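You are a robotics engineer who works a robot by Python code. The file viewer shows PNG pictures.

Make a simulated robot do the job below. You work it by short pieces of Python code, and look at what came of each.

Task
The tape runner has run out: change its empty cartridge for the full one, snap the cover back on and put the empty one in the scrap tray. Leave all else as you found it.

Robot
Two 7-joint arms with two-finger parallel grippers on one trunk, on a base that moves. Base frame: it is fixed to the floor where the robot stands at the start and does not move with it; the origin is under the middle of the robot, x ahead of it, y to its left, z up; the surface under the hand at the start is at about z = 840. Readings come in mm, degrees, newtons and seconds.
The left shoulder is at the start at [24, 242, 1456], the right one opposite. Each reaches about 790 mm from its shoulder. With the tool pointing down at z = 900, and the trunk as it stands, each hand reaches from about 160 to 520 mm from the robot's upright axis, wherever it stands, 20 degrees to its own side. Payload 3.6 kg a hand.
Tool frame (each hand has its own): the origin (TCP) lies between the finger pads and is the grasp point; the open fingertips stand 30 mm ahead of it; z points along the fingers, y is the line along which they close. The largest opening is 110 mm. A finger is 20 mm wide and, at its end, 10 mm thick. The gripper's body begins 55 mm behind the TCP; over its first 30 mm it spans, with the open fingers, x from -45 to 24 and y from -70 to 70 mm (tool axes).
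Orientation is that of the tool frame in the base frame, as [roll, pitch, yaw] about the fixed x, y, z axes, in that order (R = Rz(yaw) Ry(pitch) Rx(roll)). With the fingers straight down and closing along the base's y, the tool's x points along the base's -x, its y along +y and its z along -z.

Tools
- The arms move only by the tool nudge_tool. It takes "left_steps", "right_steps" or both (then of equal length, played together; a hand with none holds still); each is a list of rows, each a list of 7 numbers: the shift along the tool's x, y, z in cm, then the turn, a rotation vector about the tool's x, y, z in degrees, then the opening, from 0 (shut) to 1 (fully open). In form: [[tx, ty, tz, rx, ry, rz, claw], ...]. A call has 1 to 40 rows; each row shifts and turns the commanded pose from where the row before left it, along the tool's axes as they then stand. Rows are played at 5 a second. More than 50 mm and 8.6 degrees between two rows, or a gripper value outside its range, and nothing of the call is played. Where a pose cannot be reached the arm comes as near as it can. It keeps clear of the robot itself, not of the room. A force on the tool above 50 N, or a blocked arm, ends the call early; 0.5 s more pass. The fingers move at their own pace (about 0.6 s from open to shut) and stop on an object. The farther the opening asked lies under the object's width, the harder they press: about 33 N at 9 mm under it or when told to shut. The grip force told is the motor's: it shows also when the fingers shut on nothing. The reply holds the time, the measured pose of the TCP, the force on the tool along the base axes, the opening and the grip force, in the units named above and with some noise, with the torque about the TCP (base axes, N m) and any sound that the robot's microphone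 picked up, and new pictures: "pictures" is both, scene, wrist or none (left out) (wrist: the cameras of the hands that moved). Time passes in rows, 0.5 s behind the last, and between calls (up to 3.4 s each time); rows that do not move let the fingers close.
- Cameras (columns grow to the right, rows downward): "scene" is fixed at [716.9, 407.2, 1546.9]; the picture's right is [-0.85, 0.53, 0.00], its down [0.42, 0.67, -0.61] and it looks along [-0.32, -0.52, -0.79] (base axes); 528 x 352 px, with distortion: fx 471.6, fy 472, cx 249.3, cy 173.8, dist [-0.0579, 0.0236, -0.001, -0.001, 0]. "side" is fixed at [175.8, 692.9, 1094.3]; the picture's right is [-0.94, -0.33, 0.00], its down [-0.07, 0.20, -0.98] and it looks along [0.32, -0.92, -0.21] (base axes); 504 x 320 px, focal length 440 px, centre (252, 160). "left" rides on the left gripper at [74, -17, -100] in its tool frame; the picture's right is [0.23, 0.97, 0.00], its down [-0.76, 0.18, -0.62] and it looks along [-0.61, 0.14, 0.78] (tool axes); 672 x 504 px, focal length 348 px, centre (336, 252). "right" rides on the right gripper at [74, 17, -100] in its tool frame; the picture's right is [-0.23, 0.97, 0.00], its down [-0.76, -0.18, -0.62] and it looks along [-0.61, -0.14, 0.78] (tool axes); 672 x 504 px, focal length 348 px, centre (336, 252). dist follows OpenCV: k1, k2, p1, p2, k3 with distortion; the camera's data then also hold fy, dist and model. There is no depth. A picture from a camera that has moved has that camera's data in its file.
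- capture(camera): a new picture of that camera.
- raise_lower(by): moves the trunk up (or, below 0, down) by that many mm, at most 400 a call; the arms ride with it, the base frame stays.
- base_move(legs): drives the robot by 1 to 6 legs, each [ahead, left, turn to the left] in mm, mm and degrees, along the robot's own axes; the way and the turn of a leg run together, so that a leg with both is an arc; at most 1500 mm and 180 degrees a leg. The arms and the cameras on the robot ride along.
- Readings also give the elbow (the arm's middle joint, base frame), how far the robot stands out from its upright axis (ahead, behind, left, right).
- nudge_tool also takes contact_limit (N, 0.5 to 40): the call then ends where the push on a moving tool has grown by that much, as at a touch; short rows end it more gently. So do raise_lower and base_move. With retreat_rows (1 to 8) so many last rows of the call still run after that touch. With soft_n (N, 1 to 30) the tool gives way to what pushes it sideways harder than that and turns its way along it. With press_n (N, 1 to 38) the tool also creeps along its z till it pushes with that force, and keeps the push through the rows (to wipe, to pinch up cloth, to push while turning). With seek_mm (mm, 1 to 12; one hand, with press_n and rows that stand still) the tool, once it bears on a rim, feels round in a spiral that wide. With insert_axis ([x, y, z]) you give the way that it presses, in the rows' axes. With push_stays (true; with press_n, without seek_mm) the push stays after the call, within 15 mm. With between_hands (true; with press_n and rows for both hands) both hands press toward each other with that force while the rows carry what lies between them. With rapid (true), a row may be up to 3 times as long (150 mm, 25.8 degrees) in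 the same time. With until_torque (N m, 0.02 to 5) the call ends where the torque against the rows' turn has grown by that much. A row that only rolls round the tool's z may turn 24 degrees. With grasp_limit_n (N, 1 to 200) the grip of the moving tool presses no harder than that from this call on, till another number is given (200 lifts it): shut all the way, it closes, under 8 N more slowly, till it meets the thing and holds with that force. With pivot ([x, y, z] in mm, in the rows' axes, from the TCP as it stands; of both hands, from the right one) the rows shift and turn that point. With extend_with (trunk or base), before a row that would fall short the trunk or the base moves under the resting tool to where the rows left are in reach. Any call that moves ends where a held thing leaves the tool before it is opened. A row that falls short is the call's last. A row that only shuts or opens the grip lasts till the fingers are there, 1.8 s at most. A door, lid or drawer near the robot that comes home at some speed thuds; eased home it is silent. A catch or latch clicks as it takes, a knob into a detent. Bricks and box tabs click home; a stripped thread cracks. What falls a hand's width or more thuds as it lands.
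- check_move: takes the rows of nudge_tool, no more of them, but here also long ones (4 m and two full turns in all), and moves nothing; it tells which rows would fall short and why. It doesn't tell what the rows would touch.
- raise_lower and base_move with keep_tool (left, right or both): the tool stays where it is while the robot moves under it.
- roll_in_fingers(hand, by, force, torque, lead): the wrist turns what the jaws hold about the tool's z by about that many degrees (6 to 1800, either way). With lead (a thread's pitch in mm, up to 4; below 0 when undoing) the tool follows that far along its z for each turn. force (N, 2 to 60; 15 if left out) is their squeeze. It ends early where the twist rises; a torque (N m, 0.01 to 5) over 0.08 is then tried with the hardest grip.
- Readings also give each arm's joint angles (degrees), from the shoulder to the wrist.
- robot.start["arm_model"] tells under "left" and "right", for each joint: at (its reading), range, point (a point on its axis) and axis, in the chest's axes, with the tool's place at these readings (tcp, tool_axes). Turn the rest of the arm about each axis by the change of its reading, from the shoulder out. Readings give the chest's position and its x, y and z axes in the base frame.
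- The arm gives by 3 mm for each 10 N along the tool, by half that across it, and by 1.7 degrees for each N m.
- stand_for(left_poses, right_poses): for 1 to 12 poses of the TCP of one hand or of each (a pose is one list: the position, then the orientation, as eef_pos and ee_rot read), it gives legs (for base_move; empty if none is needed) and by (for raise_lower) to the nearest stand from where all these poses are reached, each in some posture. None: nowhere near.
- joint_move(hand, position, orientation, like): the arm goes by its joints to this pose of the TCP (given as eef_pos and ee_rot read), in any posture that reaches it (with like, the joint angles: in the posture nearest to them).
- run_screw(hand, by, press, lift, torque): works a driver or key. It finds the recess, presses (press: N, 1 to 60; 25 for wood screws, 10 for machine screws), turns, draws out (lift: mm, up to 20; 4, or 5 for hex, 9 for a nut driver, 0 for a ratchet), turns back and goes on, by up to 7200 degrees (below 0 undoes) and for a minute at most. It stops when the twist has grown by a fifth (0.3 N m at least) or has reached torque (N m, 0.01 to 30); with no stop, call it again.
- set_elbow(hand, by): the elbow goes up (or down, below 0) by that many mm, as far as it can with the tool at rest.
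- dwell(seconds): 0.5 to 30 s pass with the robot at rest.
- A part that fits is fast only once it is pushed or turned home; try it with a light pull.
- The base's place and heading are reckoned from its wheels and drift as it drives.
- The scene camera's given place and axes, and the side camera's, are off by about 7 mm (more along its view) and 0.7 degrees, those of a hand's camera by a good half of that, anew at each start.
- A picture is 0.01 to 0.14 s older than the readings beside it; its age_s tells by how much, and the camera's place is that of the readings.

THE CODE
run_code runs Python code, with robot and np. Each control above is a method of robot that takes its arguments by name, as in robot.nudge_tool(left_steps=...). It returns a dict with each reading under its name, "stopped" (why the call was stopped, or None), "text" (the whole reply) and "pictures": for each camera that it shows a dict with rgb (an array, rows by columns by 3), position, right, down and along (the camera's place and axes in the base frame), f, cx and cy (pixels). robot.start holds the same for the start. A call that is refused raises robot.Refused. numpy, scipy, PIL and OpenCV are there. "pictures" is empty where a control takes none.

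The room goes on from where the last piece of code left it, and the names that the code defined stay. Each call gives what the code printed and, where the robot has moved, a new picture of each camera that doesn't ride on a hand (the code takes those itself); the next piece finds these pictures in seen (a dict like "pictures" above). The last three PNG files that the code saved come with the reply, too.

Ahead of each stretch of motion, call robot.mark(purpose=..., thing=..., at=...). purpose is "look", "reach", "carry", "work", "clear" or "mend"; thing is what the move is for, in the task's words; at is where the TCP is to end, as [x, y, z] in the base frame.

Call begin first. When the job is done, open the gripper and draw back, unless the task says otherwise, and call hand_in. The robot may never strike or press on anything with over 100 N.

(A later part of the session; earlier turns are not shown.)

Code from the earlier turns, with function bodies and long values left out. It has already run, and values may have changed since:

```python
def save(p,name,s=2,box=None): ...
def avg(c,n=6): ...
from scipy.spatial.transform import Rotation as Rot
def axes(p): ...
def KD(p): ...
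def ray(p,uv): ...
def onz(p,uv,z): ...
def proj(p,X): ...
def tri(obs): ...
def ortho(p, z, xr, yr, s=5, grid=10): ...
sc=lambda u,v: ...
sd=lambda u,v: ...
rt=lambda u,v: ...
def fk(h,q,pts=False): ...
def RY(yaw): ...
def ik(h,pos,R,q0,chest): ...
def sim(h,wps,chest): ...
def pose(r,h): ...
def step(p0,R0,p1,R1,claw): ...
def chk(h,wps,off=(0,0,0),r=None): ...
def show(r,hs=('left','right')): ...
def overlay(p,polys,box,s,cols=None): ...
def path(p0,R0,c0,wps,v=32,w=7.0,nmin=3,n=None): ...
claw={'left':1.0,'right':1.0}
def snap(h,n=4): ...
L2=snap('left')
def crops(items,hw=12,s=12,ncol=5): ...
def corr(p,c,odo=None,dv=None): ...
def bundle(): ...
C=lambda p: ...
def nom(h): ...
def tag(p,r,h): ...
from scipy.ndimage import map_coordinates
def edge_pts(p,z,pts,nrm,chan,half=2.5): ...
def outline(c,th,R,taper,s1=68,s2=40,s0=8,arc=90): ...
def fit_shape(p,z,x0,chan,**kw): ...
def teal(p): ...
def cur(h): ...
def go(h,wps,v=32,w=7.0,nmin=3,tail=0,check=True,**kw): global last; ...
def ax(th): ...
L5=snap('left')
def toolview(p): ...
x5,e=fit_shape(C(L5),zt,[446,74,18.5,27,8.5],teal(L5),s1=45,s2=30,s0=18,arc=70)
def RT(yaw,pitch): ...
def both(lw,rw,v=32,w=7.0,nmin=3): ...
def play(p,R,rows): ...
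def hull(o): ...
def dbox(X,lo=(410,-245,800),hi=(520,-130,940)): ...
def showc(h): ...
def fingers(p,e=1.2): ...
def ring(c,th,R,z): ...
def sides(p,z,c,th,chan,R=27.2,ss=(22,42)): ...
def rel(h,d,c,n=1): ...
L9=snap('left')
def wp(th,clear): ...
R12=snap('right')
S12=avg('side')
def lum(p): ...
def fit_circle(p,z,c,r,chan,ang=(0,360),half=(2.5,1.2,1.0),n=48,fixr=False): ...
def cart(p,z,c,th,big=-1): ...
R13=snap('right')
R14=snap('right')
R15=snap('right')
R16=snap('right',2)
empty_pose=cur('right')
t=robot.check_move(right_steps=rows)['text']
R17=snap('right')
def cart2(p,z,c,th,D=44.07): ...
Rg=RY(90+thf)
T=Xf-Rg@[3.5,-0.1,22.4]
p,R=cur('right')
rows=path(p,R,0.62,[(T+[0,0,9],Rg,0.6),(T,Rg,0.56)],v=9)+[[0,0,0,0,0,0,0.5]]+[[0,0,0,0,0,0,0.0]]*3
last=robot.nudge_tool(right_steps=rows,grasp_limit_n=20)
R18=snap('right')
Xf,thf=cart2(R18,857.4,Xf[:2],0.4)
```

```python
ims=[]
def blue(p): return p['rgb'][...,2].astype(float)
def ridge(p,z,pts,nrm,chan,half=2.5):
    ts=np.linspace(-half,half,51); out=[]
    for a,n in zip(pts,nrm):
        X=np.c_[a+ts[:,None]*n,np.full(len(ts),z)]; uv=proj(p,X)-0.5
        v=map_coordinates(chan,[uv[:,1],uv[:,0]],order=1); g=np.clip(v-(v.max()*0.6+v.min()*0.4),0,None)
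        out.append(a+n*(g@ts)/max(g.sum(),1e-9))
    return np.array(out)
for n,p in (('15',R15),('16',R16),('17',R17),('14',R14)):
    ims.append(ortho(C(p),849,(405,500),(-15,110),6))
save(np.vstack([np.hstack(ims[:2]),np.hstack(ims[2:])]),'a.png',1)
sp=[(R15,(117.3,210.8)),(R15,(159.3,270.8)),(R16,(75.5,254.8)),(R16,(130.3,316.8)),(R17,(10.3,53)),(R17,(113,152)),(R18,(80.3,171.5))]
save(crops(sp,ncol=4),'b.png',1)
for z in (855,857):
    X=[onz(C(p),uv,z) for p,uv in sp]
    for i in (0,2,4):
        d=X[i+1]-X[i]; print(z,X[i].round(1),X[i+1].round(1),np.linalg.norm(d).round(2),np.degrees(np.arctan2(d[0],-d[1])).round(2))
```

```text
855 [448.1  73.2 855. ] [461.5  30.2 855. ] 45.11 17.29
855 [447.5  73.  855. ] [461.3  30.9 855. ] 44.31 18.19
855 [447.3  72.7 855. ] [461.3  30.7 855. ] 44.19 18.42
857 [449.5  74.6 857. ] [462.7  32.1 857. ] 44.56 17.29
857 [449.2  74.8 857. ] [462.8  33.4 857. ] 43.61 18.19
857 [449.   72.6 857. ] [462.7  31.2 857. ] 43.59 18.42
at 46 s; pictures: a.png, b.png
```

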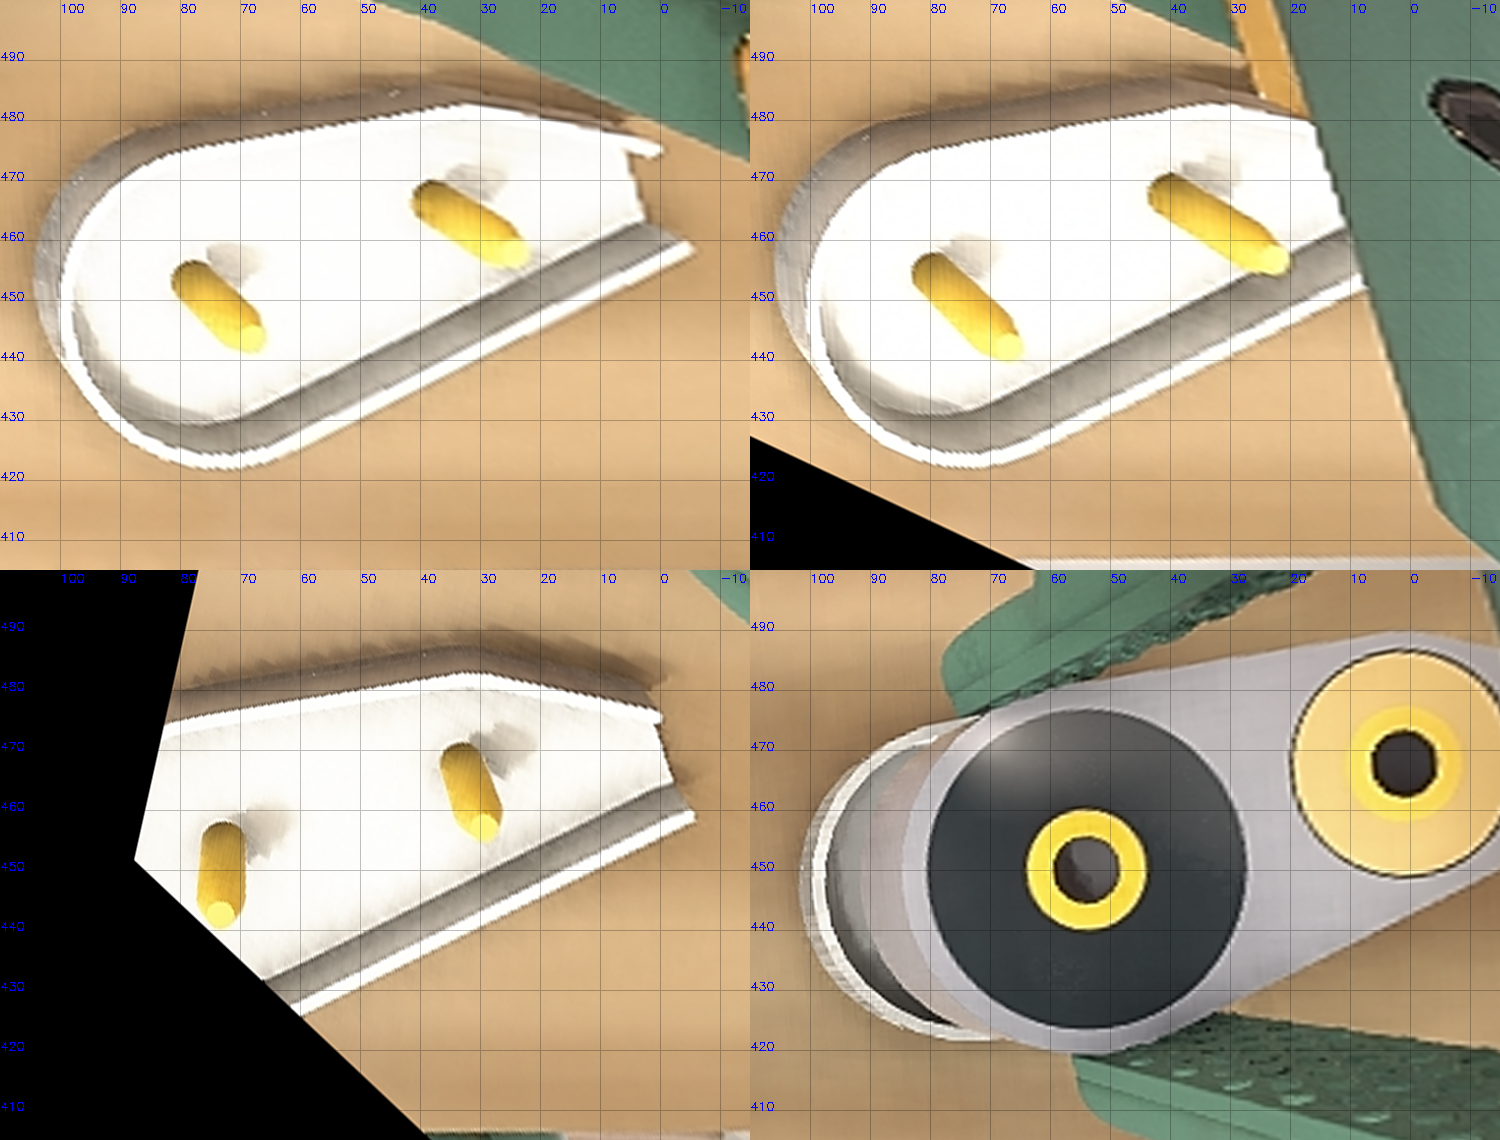

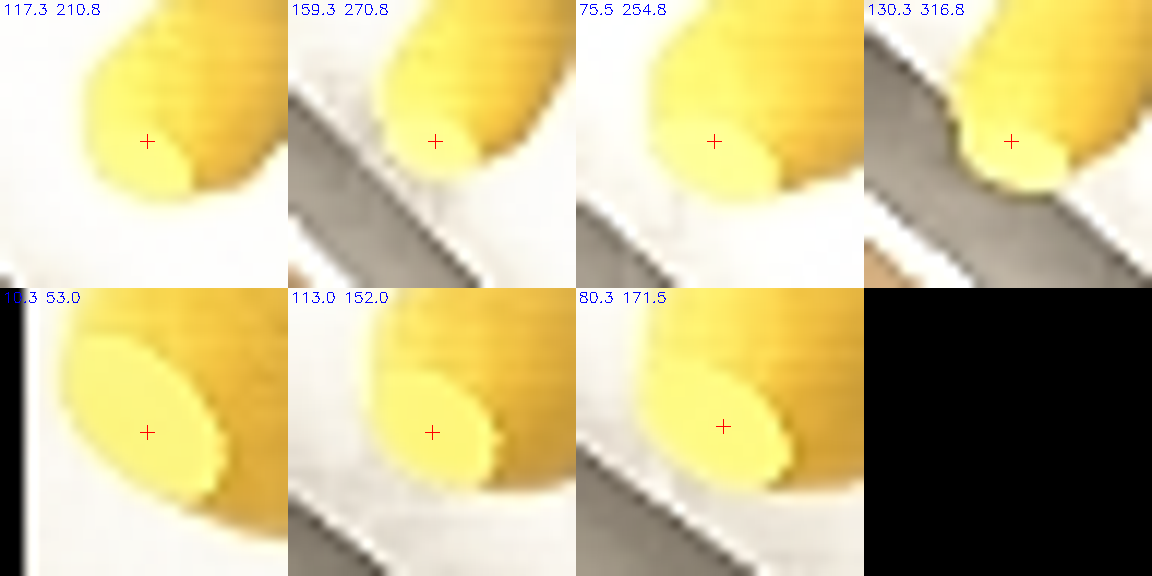

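```python
p,R=cur('right'); hub_t=(Xf-R18['tcp'])@R18['R']
Rz=lambda a:Rot.from_euler('z',a,degrees=True).as_matrix()
Rb=Rz(18.3-thf)@R
T=np.array([448,72.8,880.5])-Rb@hub_t
robot.mark(purpose='carry',thing='full cartridge',at=[449,69,881])
go('right',[(p+[-2,0,20],R,0),([505,38,914],Rz(9)@R,0),(T+[2,-1,7],Rb,0),(T,Rb,0)],v=20,tail=1)
R19=snap('right'); Xf,thf=cart2(R19,880.5,(448,72.8),18.3)
def rim(p,z,c,Rin=25.3):
    q=C(p); l=lum(p)
    i,e=fit_circle(q,z,c,Rin,-l,ang=(108-62,108+62),half=(1.8,1.0,0.8),n=40,fixr=True)
    j,e2=fit_circle(q,z,i[:2],Rin,-l,ang=(108-62,108+62),half=(0.8,0.8),n=40)
    print('rim',i.round(2),e.round(2),'free',j.round(2)); return i[:2]
rim(R14,849,(448,73));rim(R19,849,(448,73))
a=ortho(C(R14),849,(410,490),(40,110),10);b=ortho(C(R19),849,(410,490),(40,110),10)
save(np.hstack([a,b]),'a.png',1); S19=avg('side'); save(overlay(S19,[],(180,165,260,240),12),'c.png',1)
```

```text
stopped: None t 48.2
right {'eef_pos': [450.0, 69.7, 901.3], 'ee_rot': [-179.4, 0.2, 107.9], 'force': [-0.2, -0.9, -1.0], 'ft_torque': [0.02, -0.01, 0.02], 'opening': 47.9, 'finger_force': 19.3, 'joint angles': [66.1, 10.0, -110.9, 99.9, -145.9, 85.7, -32.7], 'elbow': [475.9, -196.6, 1197.8]}
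{"right joints allow a turn about the tool's z of": [220.0, -170.0], 'robot x, y, heading': [163.6, 66.9, 0.5], 'chest position': [178.3, 69.0, 1344.6]}
tcp by camera [449.8  69.5 902.1] [-179.34    0.25  107.88]
hub [448.31  72.84 880.21] th 18.15 r 4.47 4.45 e 0.06 0.08 | in tool [ 3.73 -0.13 21.89] rel yaw 0.27
rim [448.44  72.11  25.3 ] 0.13 free [448.21  73.02  24.53]
rim [448.12  73.7   25.3 ] 0.07 free [447.91  74.53  24.57]
at 48 s; pictures: scene, side, a.png, c.png
```

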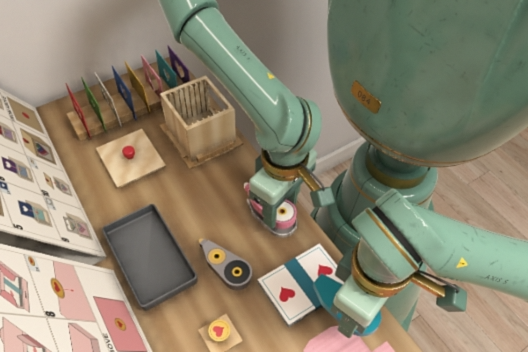

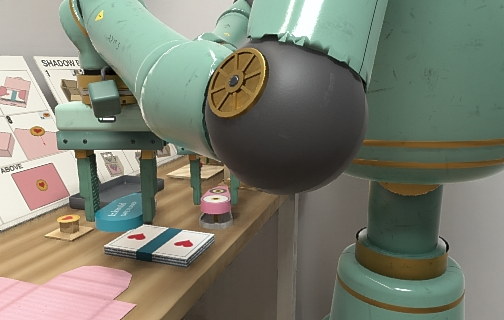

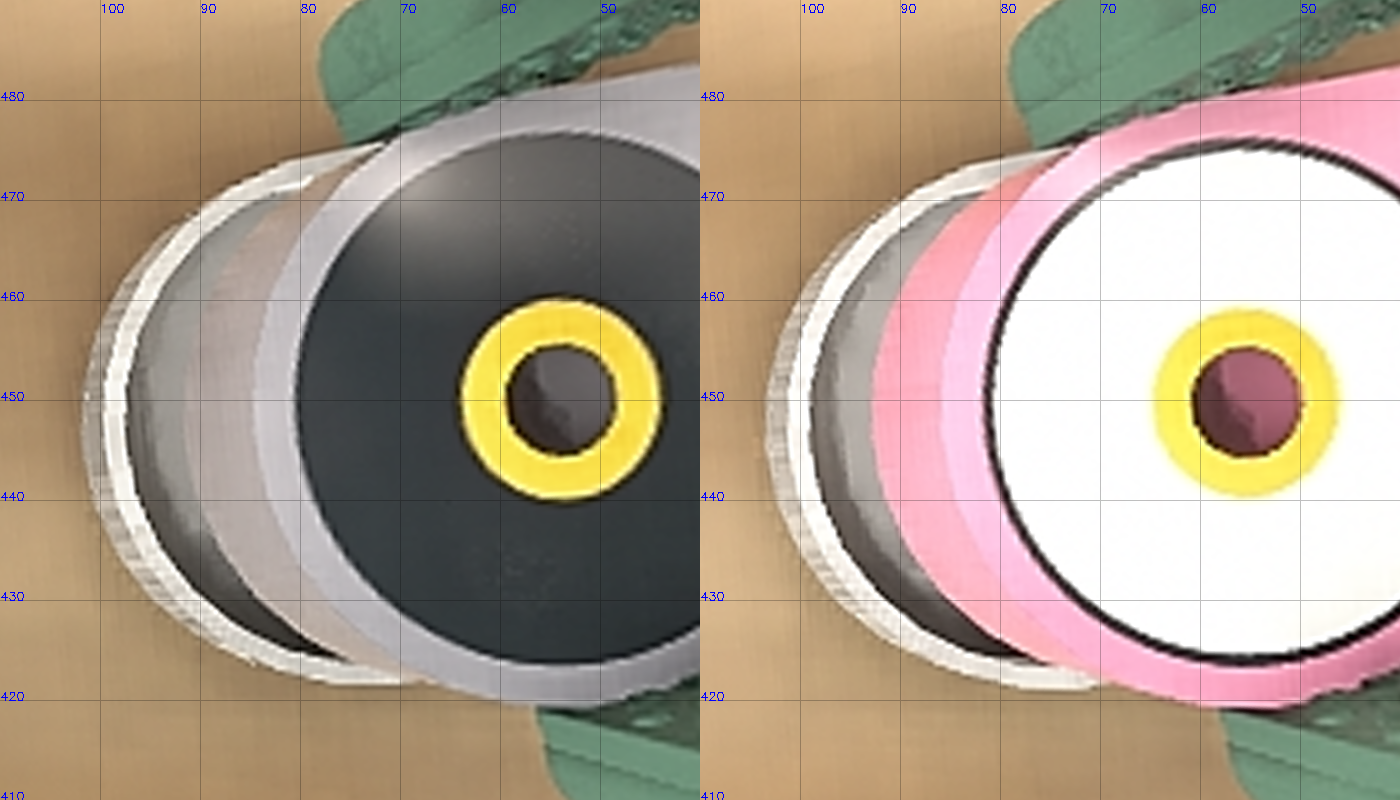

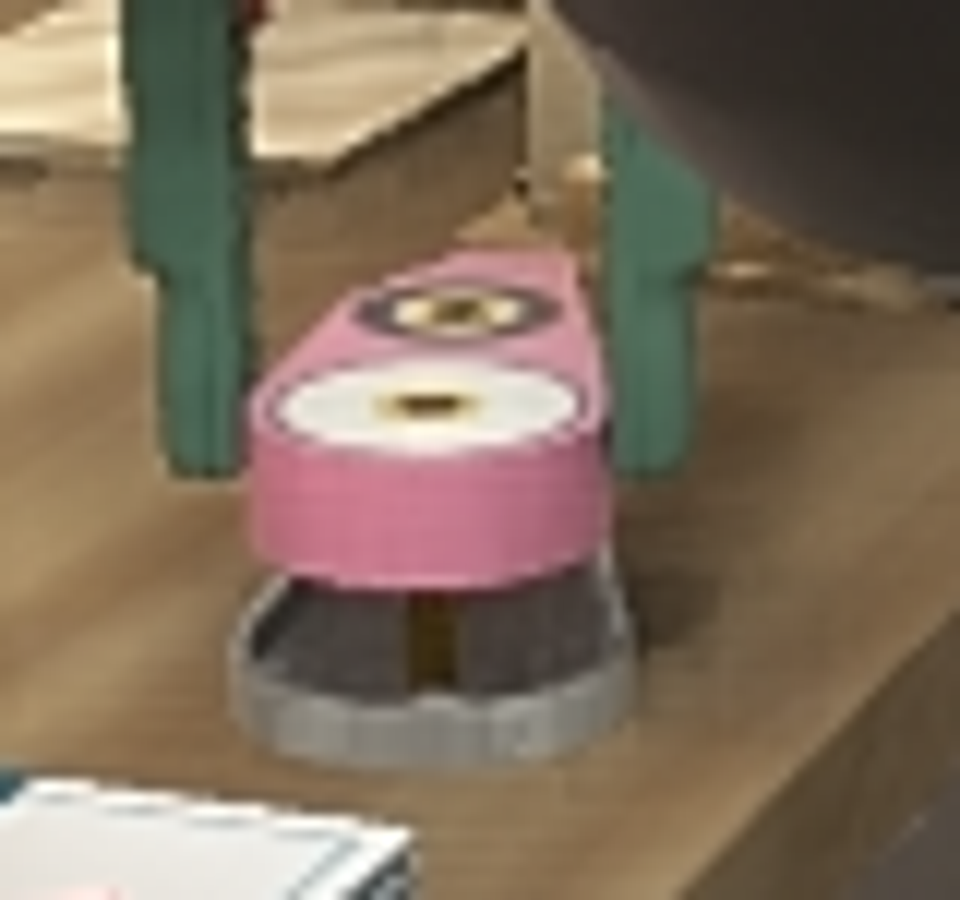

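```python
rows=rel('right',[-0.3,1.0,-4],0.0,1)+rel('right',[0,0,-15],0.0,5)+rel('right',[0,0,-5],0.0,4)
last=robot.nudge_tool(right_steps=rows,contact_limit=6); show(last,('right',)); showc('right')
R20=snap('right'); Xf,thf=cart2(R20,R20['tcp'][2]-22,(448,73.5),18.3)
save(np.hstack([R13['rgb'][70:330,180:500],R20['rgb'][70:330,180:500]]),'a.png',2.4)
S20=avg('side'); save(np.hstack([overlay(S12,[],(180,170,260,240),10),overlay(S20,[],(180,170,260,240),10)]),'c.png',1)
```

```text
stopped: stopped in row 10 (right hand): the force on the tool changed by as much as was asked; the commanded pose now lies on the row's line, as far along as the tool got t 51.0
right {'eef_pos': [449.4, 70.6, 879.7], 'ee_rot': [-179.5, 0.2, 107.9], 'force': [-0.8, -0.2, 0.9], 'ft_torque': [0.03, -0.01, -0.04], 'opening': 47.9, 'finger_force': 18.8, 'joint angles': [63.7, 9.1, -111.7, 96.1, -146.7, 83.2, -33.0], 'elbow': [466.4, -194.7, 1185.5]}
{"right joints allow a turn about the tool's z of": [220.0, -170.0], 'robot x, y, heading': [163.6, 66.9, 0.5], 'chest position': [178.1, 69.0, 1344.6], 'stopped in row 10 (right hand)': "the force on the tool changed by as much as was asked; the commanded pose now lies on the row's line, as far along as the tool got"}
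right tcp by camera [451.   69.8 880.2] [-179.45    0.2   107.88]
hub [449.57  73.18 858.27] th 18.15 r 4.47 4.47 e 0.05 0.07 | in tool [ 3.71 -0.14 21.95] rel yaw 0.27
at 51 s; pictures: scene, side, a.png, c.png
```

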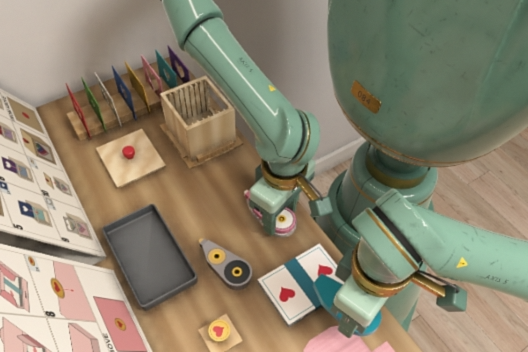

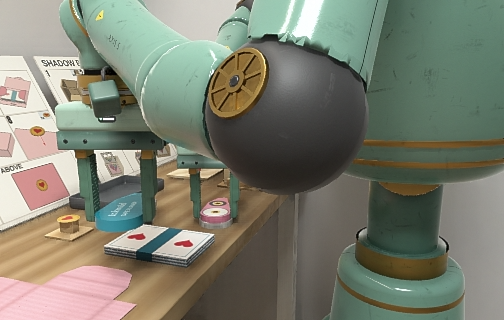

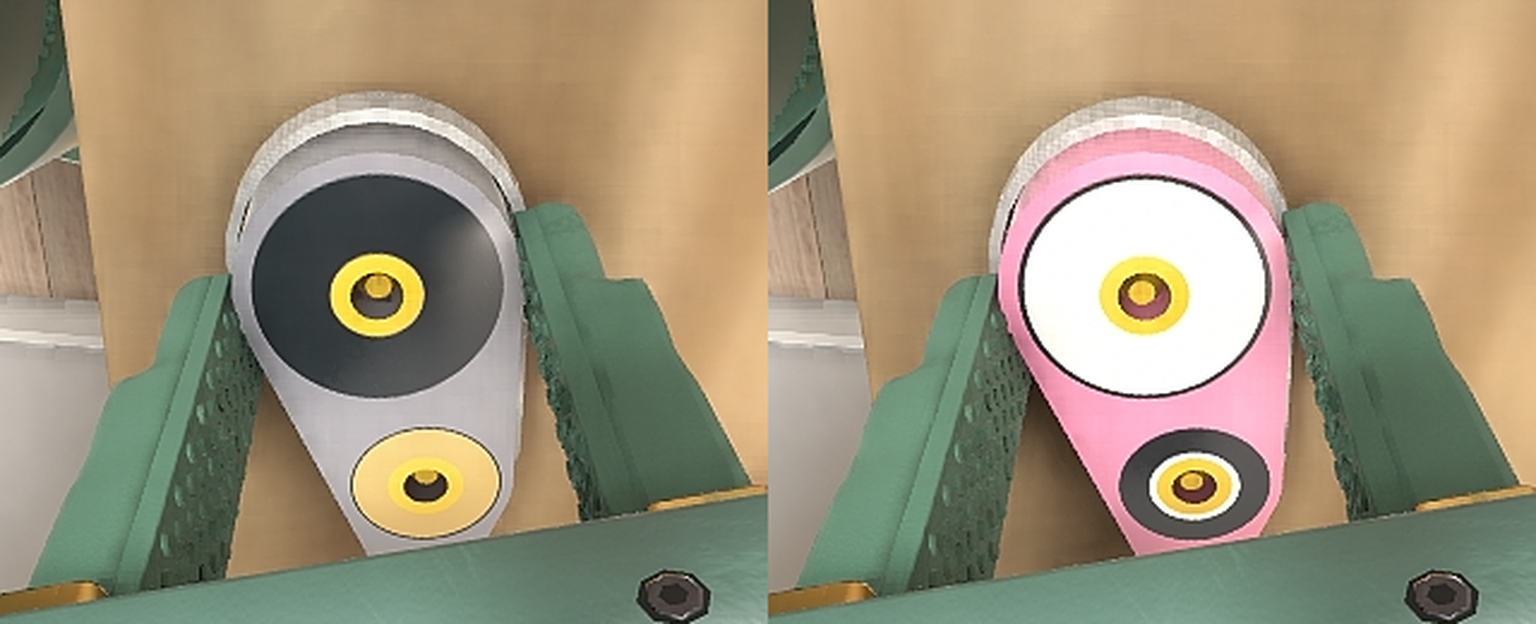

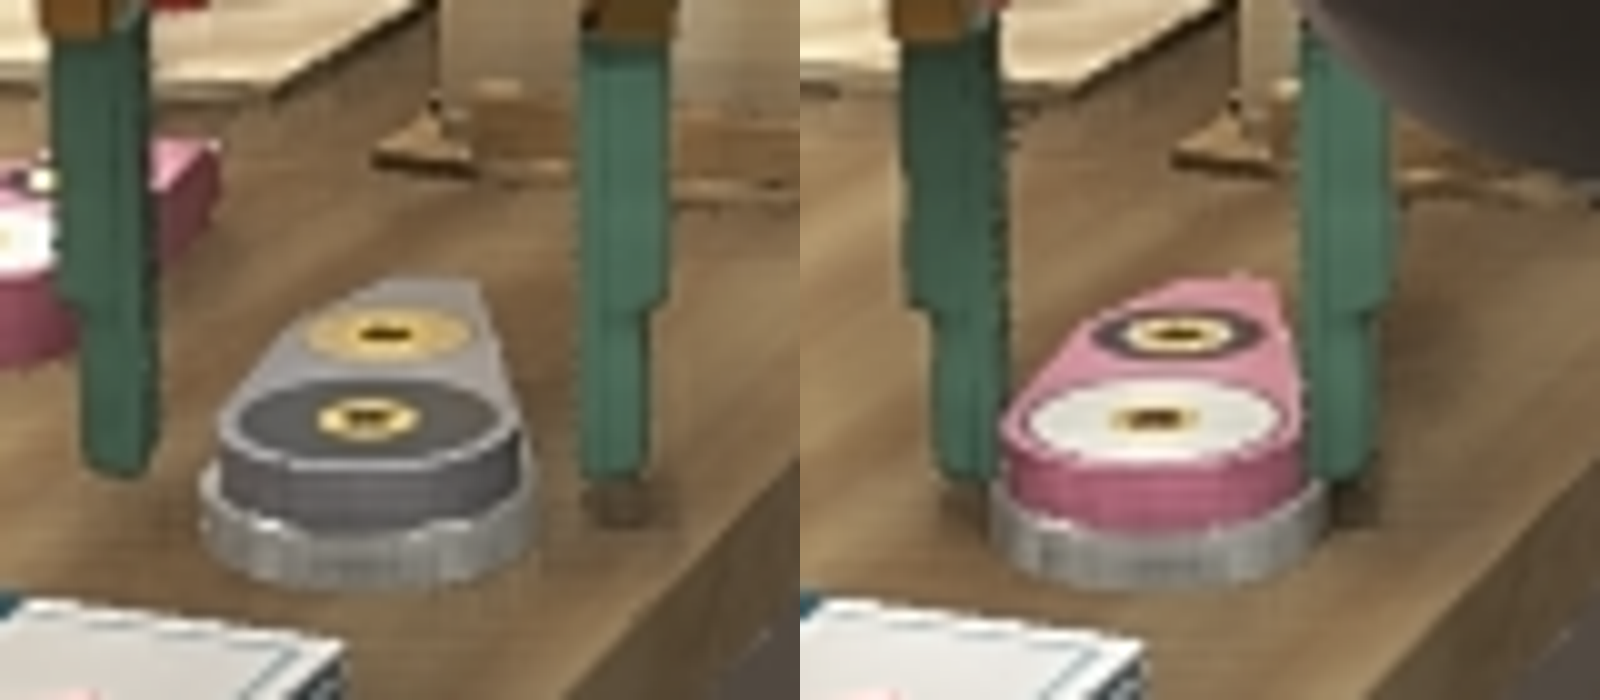

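```python
p,R=cur('right'); pe,Re=empty_pose; pe=pe+[0,0,-1.5]
robot.mark(purpose='clear',thing='full cartridge',at=(p+[0,0,22]).round().tolist())
last=robot.nudge_tool(right_steps=[[0,0,0,0,0,0,0.52],[0,0,0,0,0,0,0.6]]); claw['right']=0.6
R21=snap('right'); Xb,thb=cart2(R21,R21['tcp'][2]-22,(449,73.5),18.3)
robot.mark(purpose='reach',thing='empty cartridge',at=pe.round().tolist())
go('right',[(p+[0,0,20],R,0.62),((p+pe)/2+[0,0,33],Re,0.62),(pe+[0,0,20],Re,0.62),(pe,Re,0.58)],v=20)
R22=snap('right'); Xe,the=cart2(R22,857,(565.6,117.6),18.5); save(R22,'a.png',2)
```

```text
hub [449.54  72.91 858.35] th 18.18 r 4.49 4.5 e 0.05 0.05 | in tool [ 3.63  0.32 21.78] rel yaw 0.29
stopped: None t 54.5
right {'eef_pos': [564.5, 119.0, 879.6], 'ee_rot': [179.7, -0.2, 108.5], 'force': [0.2, 0.0, -0.4], 'ft_torque': [0.0, -0.03, 0.01], 'opening': 64.8, 'finger_force': 0.1, 'joint angles': [65.3, -2.7, -106.1, 63.9, -132.0, 77.7, -55.2], 'elbow': [470.2, -126.6, 1194.3]}
{"right joints allow a turn about the tool's z of": [240.0, -120.0], 'robot x, y, heading': [163.6, 66.9, 0.5], 'chest position': [178.3, 69.1, 1344.6]}
tcp by camera [566.3 116.  879.4] [ 1.7966e+02 -1.1000e-01  1.0839e+02]
hub [565.7  117.99 856.59] th 18.44 r 4.48 4.42 e 0.04 0.07 | in tool [ 2.05 -0.09 22.77] rel yaw 0.04
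at 55 s; pictures: scene, side, a.png
```

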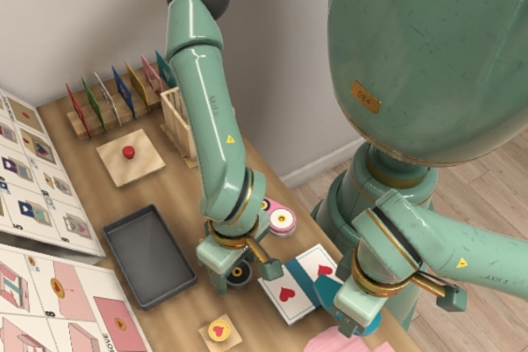

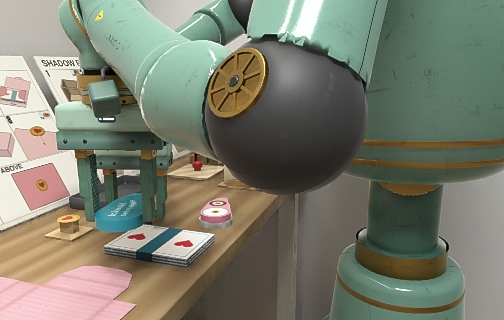

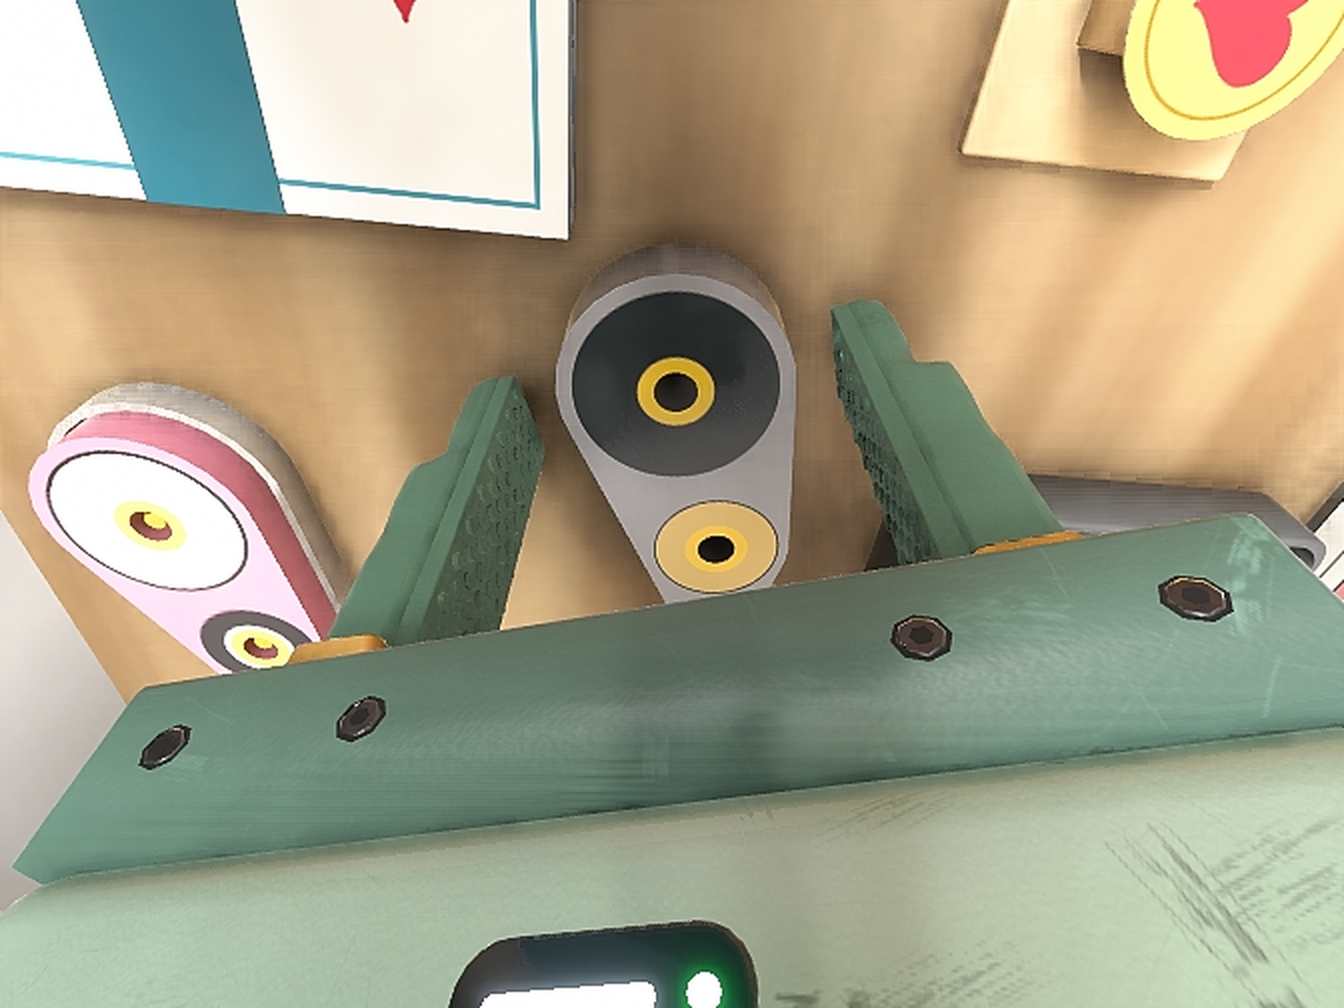

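```python
last=robot.nudge_tool(right_steps=[[0,0,0,0,0,0,0.0]]*2,grasp_limit_n=20); claw['right']=0.0; show(last,('right',))
p,R=cur('right'); pl,Rl=cur('left')
cov_t=(np.r_[x5[:2],L5['tcp'][2]-21.5]-L5['tcp'])@L5['R']; print(cov_t)
Rc=Rz(18.2-x5[2])@L5['R']; Tl=np.array([447.8,73.3,861.4+18])-Rc@cov_t
Rw=Rz(0.3-the)@R
kw=both([([466,270,948],Rl,0),(Tl+[-2,45,22],Rc,0),(Tl+[0,4,8],Rc,0),(Tl,Rc,0)],[(p+[0,0,25],R,0),([605,72,932],Rz(-9)@R,0),([650,35,935],Rw,0)],v=20)
for k in kw: kw[k]=kw[k]+[[0,0,0,0,0,0,0.0]]
A=play(pl,Rl,kw['left_steps']);B=play(p,R,kw['right_steps'])
for a,b in zip(A,B): print(a[0].round(),b[0].round(),((b[0]-a[0])@a[1]).round())
print(robot.check_move(**kw)['text'])
```

```text
stopped: None t 55.7
right {'eef_pos': [564.5, 119.4, 879.5], 'ee_rot': [179.7, -0.2, 108.5], 'force': [0.2, 0.2, 0.9], 'mean force': [0.01, 0.09, 0.12], 'ft_torque': [0.01, -0.01, 0.01], 'opening': 48.1, 'finger_force': 17.0, 'joint angles': [65.3, -2.8, -106.1, 63.8, -131.9, 77.7, -55.2], 'elbow': [470.2, -126.6, 1194.3]}
{"right joints allow a turn about the tool's z of": [240.0, -120.0], 'robot x, y, heading': [163.6, 66.9, 0.5], 'chest position': [178.4, 69.1, 1344.6]}
[ 4.31929808  0.03767284 21.49574802]
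[469. 285. 949.] [566. 116. 884.] [-190.   41.   65.]
[466. 272. 948.] [566. 116. 893.] [-179.   47.   55.]
[463. 253. 946.] [566. 116. 904.] [-162.   56.   42.]
[460. 234. 944.] [569. 113. 912.] [-148.   66.   32.]
[457. 215. 942.] [575. 106. 919.] [-140.   78.   23.]
[454. 196. 939.] [583.  96. 924.] [-135.   92.   14.]
[452. 177. 936.] [593.  85. 929.] [-131.  106.    6.]
[450. 158. 932.] [603.  74. 932.] [-127.  120.   -0.]
[448. 139. 928.] [611.  66. 933.] [-120.  132.   -5.]
[447. 120. 924.] [620.  58. 934.] [-113.  145.  -10.]
[448. 100. 920.] [630.  50. 934.] [-104.  157.  -16.]
[449.  81. 914.] [640.  43. 935.] [-96. 169. -22.]
[449.  72. 907.] [646.  38. 935.] [-94. 176. -29.]
[449.  69. 901.] [650.  35. 935.] [-95. 180. -35.]
[449.  69. 901.] [650.  35. 935.] [-95. 180. -35.]
every row is in reach
at 56 s; pictures: scene, side
```

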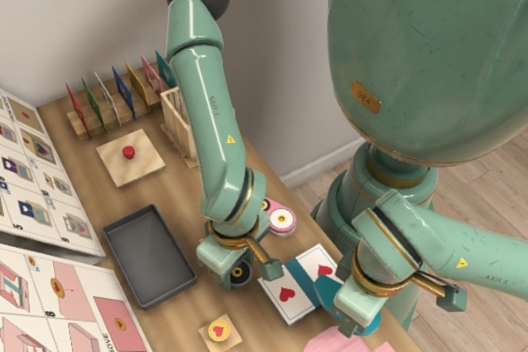

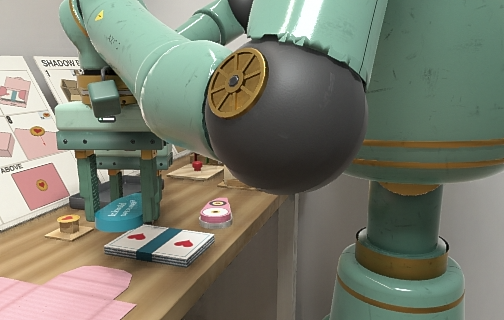

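```python
z5=[[0,0,0,0,0,0,0.0]]*5
kw2=dict(left_steps=z5+kw['left_steps'],right_steps=kw['right_steps']+z5)
t=robot.check_move(**kw2)['text']; print(t)
if 'every row' in t:
    robot.mark(purpose='carry',thing='cover',at=Tl.round().tolist())
    last=robot.nudge_tool(**kw2); show(last); showc('left'); showc('right')
    L23=snap('left');R23=snap('right');S23=avg('side')
    save(np.hstack([L9['rgb'][85:215,250:430],L23['rgb'][85:215,250:430]]),'a.png',4.4)
    save(R23,'b.png',2); save(overlay(S23,[],(180,165,260,240),12),'c.png',1)
```

```text
every row is in reach
stopped: None t 59.9
left {'eef_pos': [449.2, 67.0, 900.8], 'ee_rot': [-179.8, 0.0, 108.0], 'force': [-0.4, -0.5, 0.2], 'ft_torque': [0.01, -0.04, 0.04], 'opening': 53.1, 'finger_force': 32.9, 'joint angles': [16.6, 3.0, -54.9, 99.4, 62.6, -132.4, 33.7], 'elbow': [287.9, 305.4, 1043.7]}
right {'eef_pos': [648.4, 35.6, 934.1], 'ee_rot': [179.6, -0.3, 90.4], 'force': [-0.3, 0.4, 0.1], 'ft_torque': [0.03, -0.03, -0.04], 'opening': 48.1, 'finger_force': 16.8, 'joint angles': [71.9, 7.8, -99.8, 63.9, -127.6, 82.6, -53.4], 'elbow': [488.0, -185.1, 1228.4]}
{"left joints allow a turn about the tool's z of": [220.0, -40.0], "right joints allow a turn about the tool's z of": [240.0, -120.0], 'robot x, y, heading': [163.6, 66.9, 0.5], 'chest position': [178.5, 68.8, 1344.3]}
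left tcp by camera [448.4  66.7 901.1] [-1.7967e+02  6.0000e-02  1.0805e+02]
right tcp by camera [649.4  34.8 934.3] [179.63  -0.26  90.33]
at 60 s; pictures: scene, side, a.png, b.png, c.png
```

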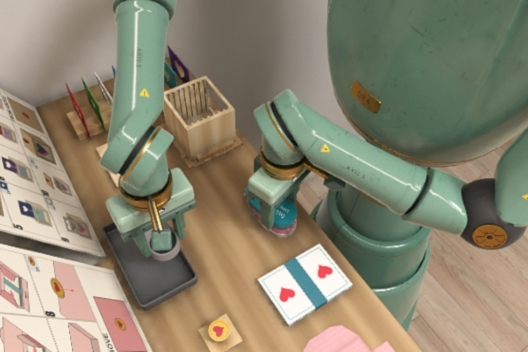

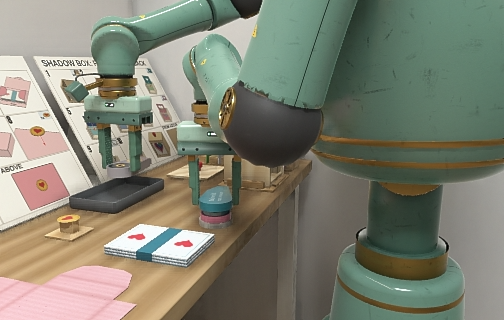

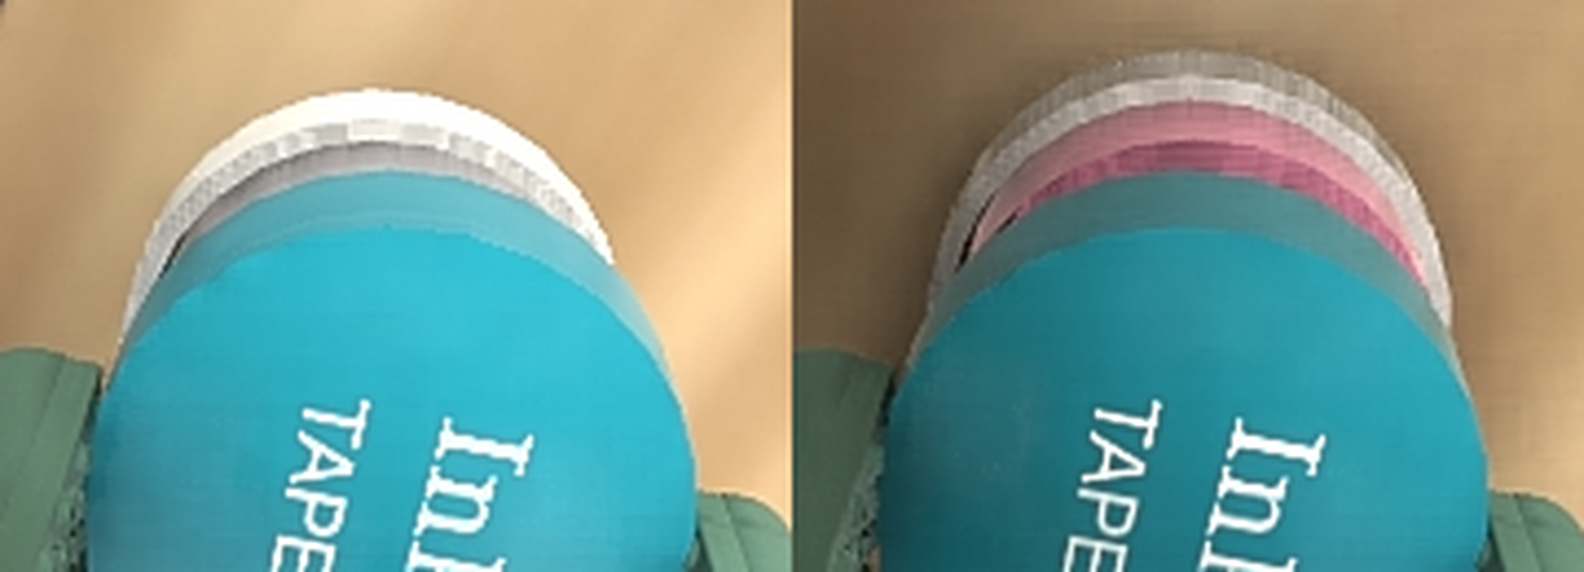

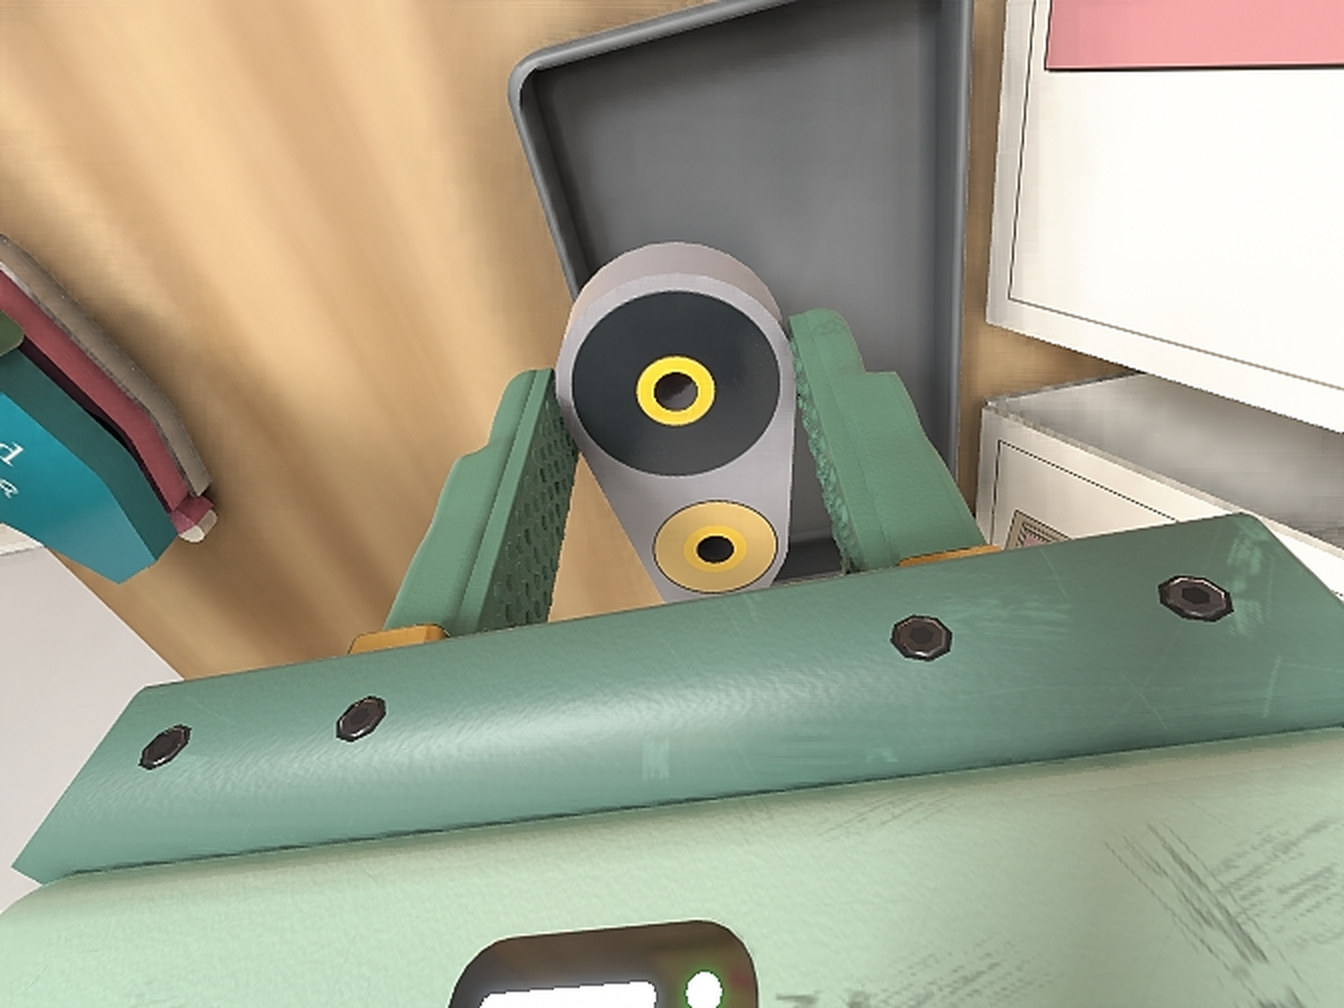

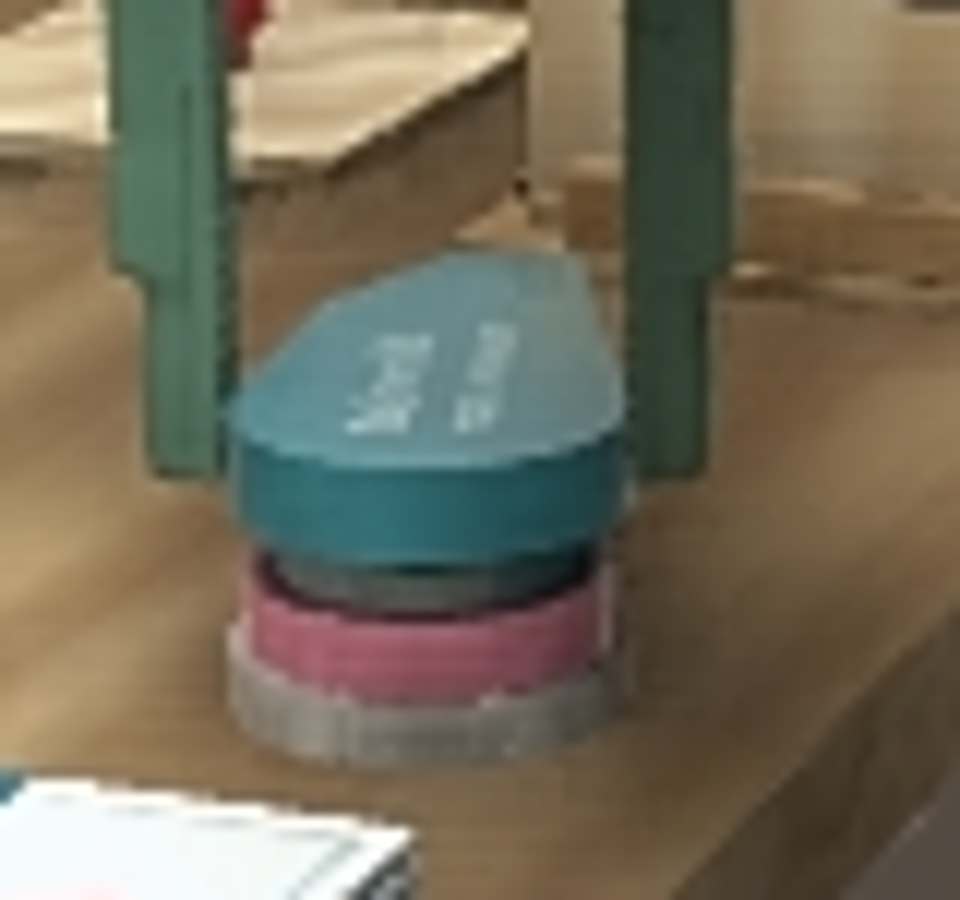

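```python
def green(p): return p['rgb'][...,1].astype(float)
def red(p): return p['rgb'][...,0].astype(float)
print('cart R',fit_circle(C(R17),857.18,(558.03,0.53),24.3,blue(R17),ang=(0,180),half=(1.2,0.8)))
print('cart R',fit_circle(C(R21),858.35,(449.54,72.91),24.3,blue(R21),ang=(60,160),half=(1.2,0.8),fixr=True))
def cover_now(p): return p['tcp']+p['R']@cov_t
cv=cover_now(L23); print('cover',cv.round(2))
q=C(L23)
print('cover lower edge',fit_circle(q,cv[2]-12.8,cv[:2],27.19,teal(L23),ang=(108-55,108+55),half=(1.2,0.8),fixr=True))
for z in (857.5,858.5,859.5):
    print(z,'cart top',fit_circle(q,z,(445.8,75.5),24.3,-green(L23),ang=(108-45,108+45),half=(1.8,1.0,0.8),fixr=True))
    print(z,'rim inner',fit_circle(q,z-9.6,(445.8,75.5),25.2,-teal(L23),ang=(108-45,108+45),half=(1.8,1.0,0.8),fixr=True))
def shape(c,th,R,z,nose):
    a=ax(th); b=np.array([-a[1],a[0]]); r=ring(c,th,R,z)
    return r
def uvw(c,th,pts,z):
    a=ax(th); b=np.array([-a[1],a[0]]); pts=np.array(pts,float); return np.c_[np.array(c[:2])+pts[:,:1]*a+pts[:,1:]*b,np.full(len(pts),z)]
# cover corners in its own frame, from the first close picture
xc,_=fit_shape(C(L2),862.5,[445,74,18.5,27,8.5],teal(L2)); a=ax(xc[2]); b=np.array([-a[1],a[0]])
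cc=[[(onz(C(L2),uv,862.5)[:2]-xc[:2])@a,(onz(C(L2),uv,862.5)[:2]-xc[:2])@b] for uv in [(287.5,300),(315,303.3),(346,279.5)]]; print(np.round(cc,1))
ims=[ortho(C(R23),z,(440,500),(-25,55),9) for z in (cv[2],858.5,849)]
save(np.hstack(ims),'a.png',0.75)
save(R23,'b.png',7,(0,110,130,300))
save(ortho(q,858.5,(410,490),(50,110),12),'c.png',1)
```

```text
cart R (array([5.58029194e+02, 4.85821713e-01, 2.44227263e+01]), np.float64(0.0539489537710125))
cart R (array([449.37939389,  73.02279102,  24.30002195]), np.float64(0.08180428254464545))
cover [446.96  70.78 879.59]
cover lower edge (array([446.85127879,  70.74958402,  27.1899739 ]), np.float64(0.05199558146133754))
857.5 cart top (array([444.16632737,  76.11560593,  24.29997558]), np.float64(0.06723724018941013))
857.5 rim inner (array([446.21172042,  73.05808428,  25.19998799]), np.float64(0.04397630855883605))
858.5 cart top (array([443.7431095 ,  76.12018898,  24.29995566]), np.float64(0.15091849661835255))
858.5 rim inner (array([446.02603287,  73.26679483,  25.19998066]), np.float64(0.048939134715791255))
859.5 cart top (array([446.11682283,  74.0450573 ,  24.30000453]), np.float64(0.06401966616414612))
859.5 rim inner (array([445.83891333,  73.47694582,  25.19997516]), np.float64(0.060470425867301))
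[[ 80.1 -15.5]
 [ 79.1   4. ]
 [ 51.9  20. ]]
at 60 s; pictures: a.png, b.png, c.png
```

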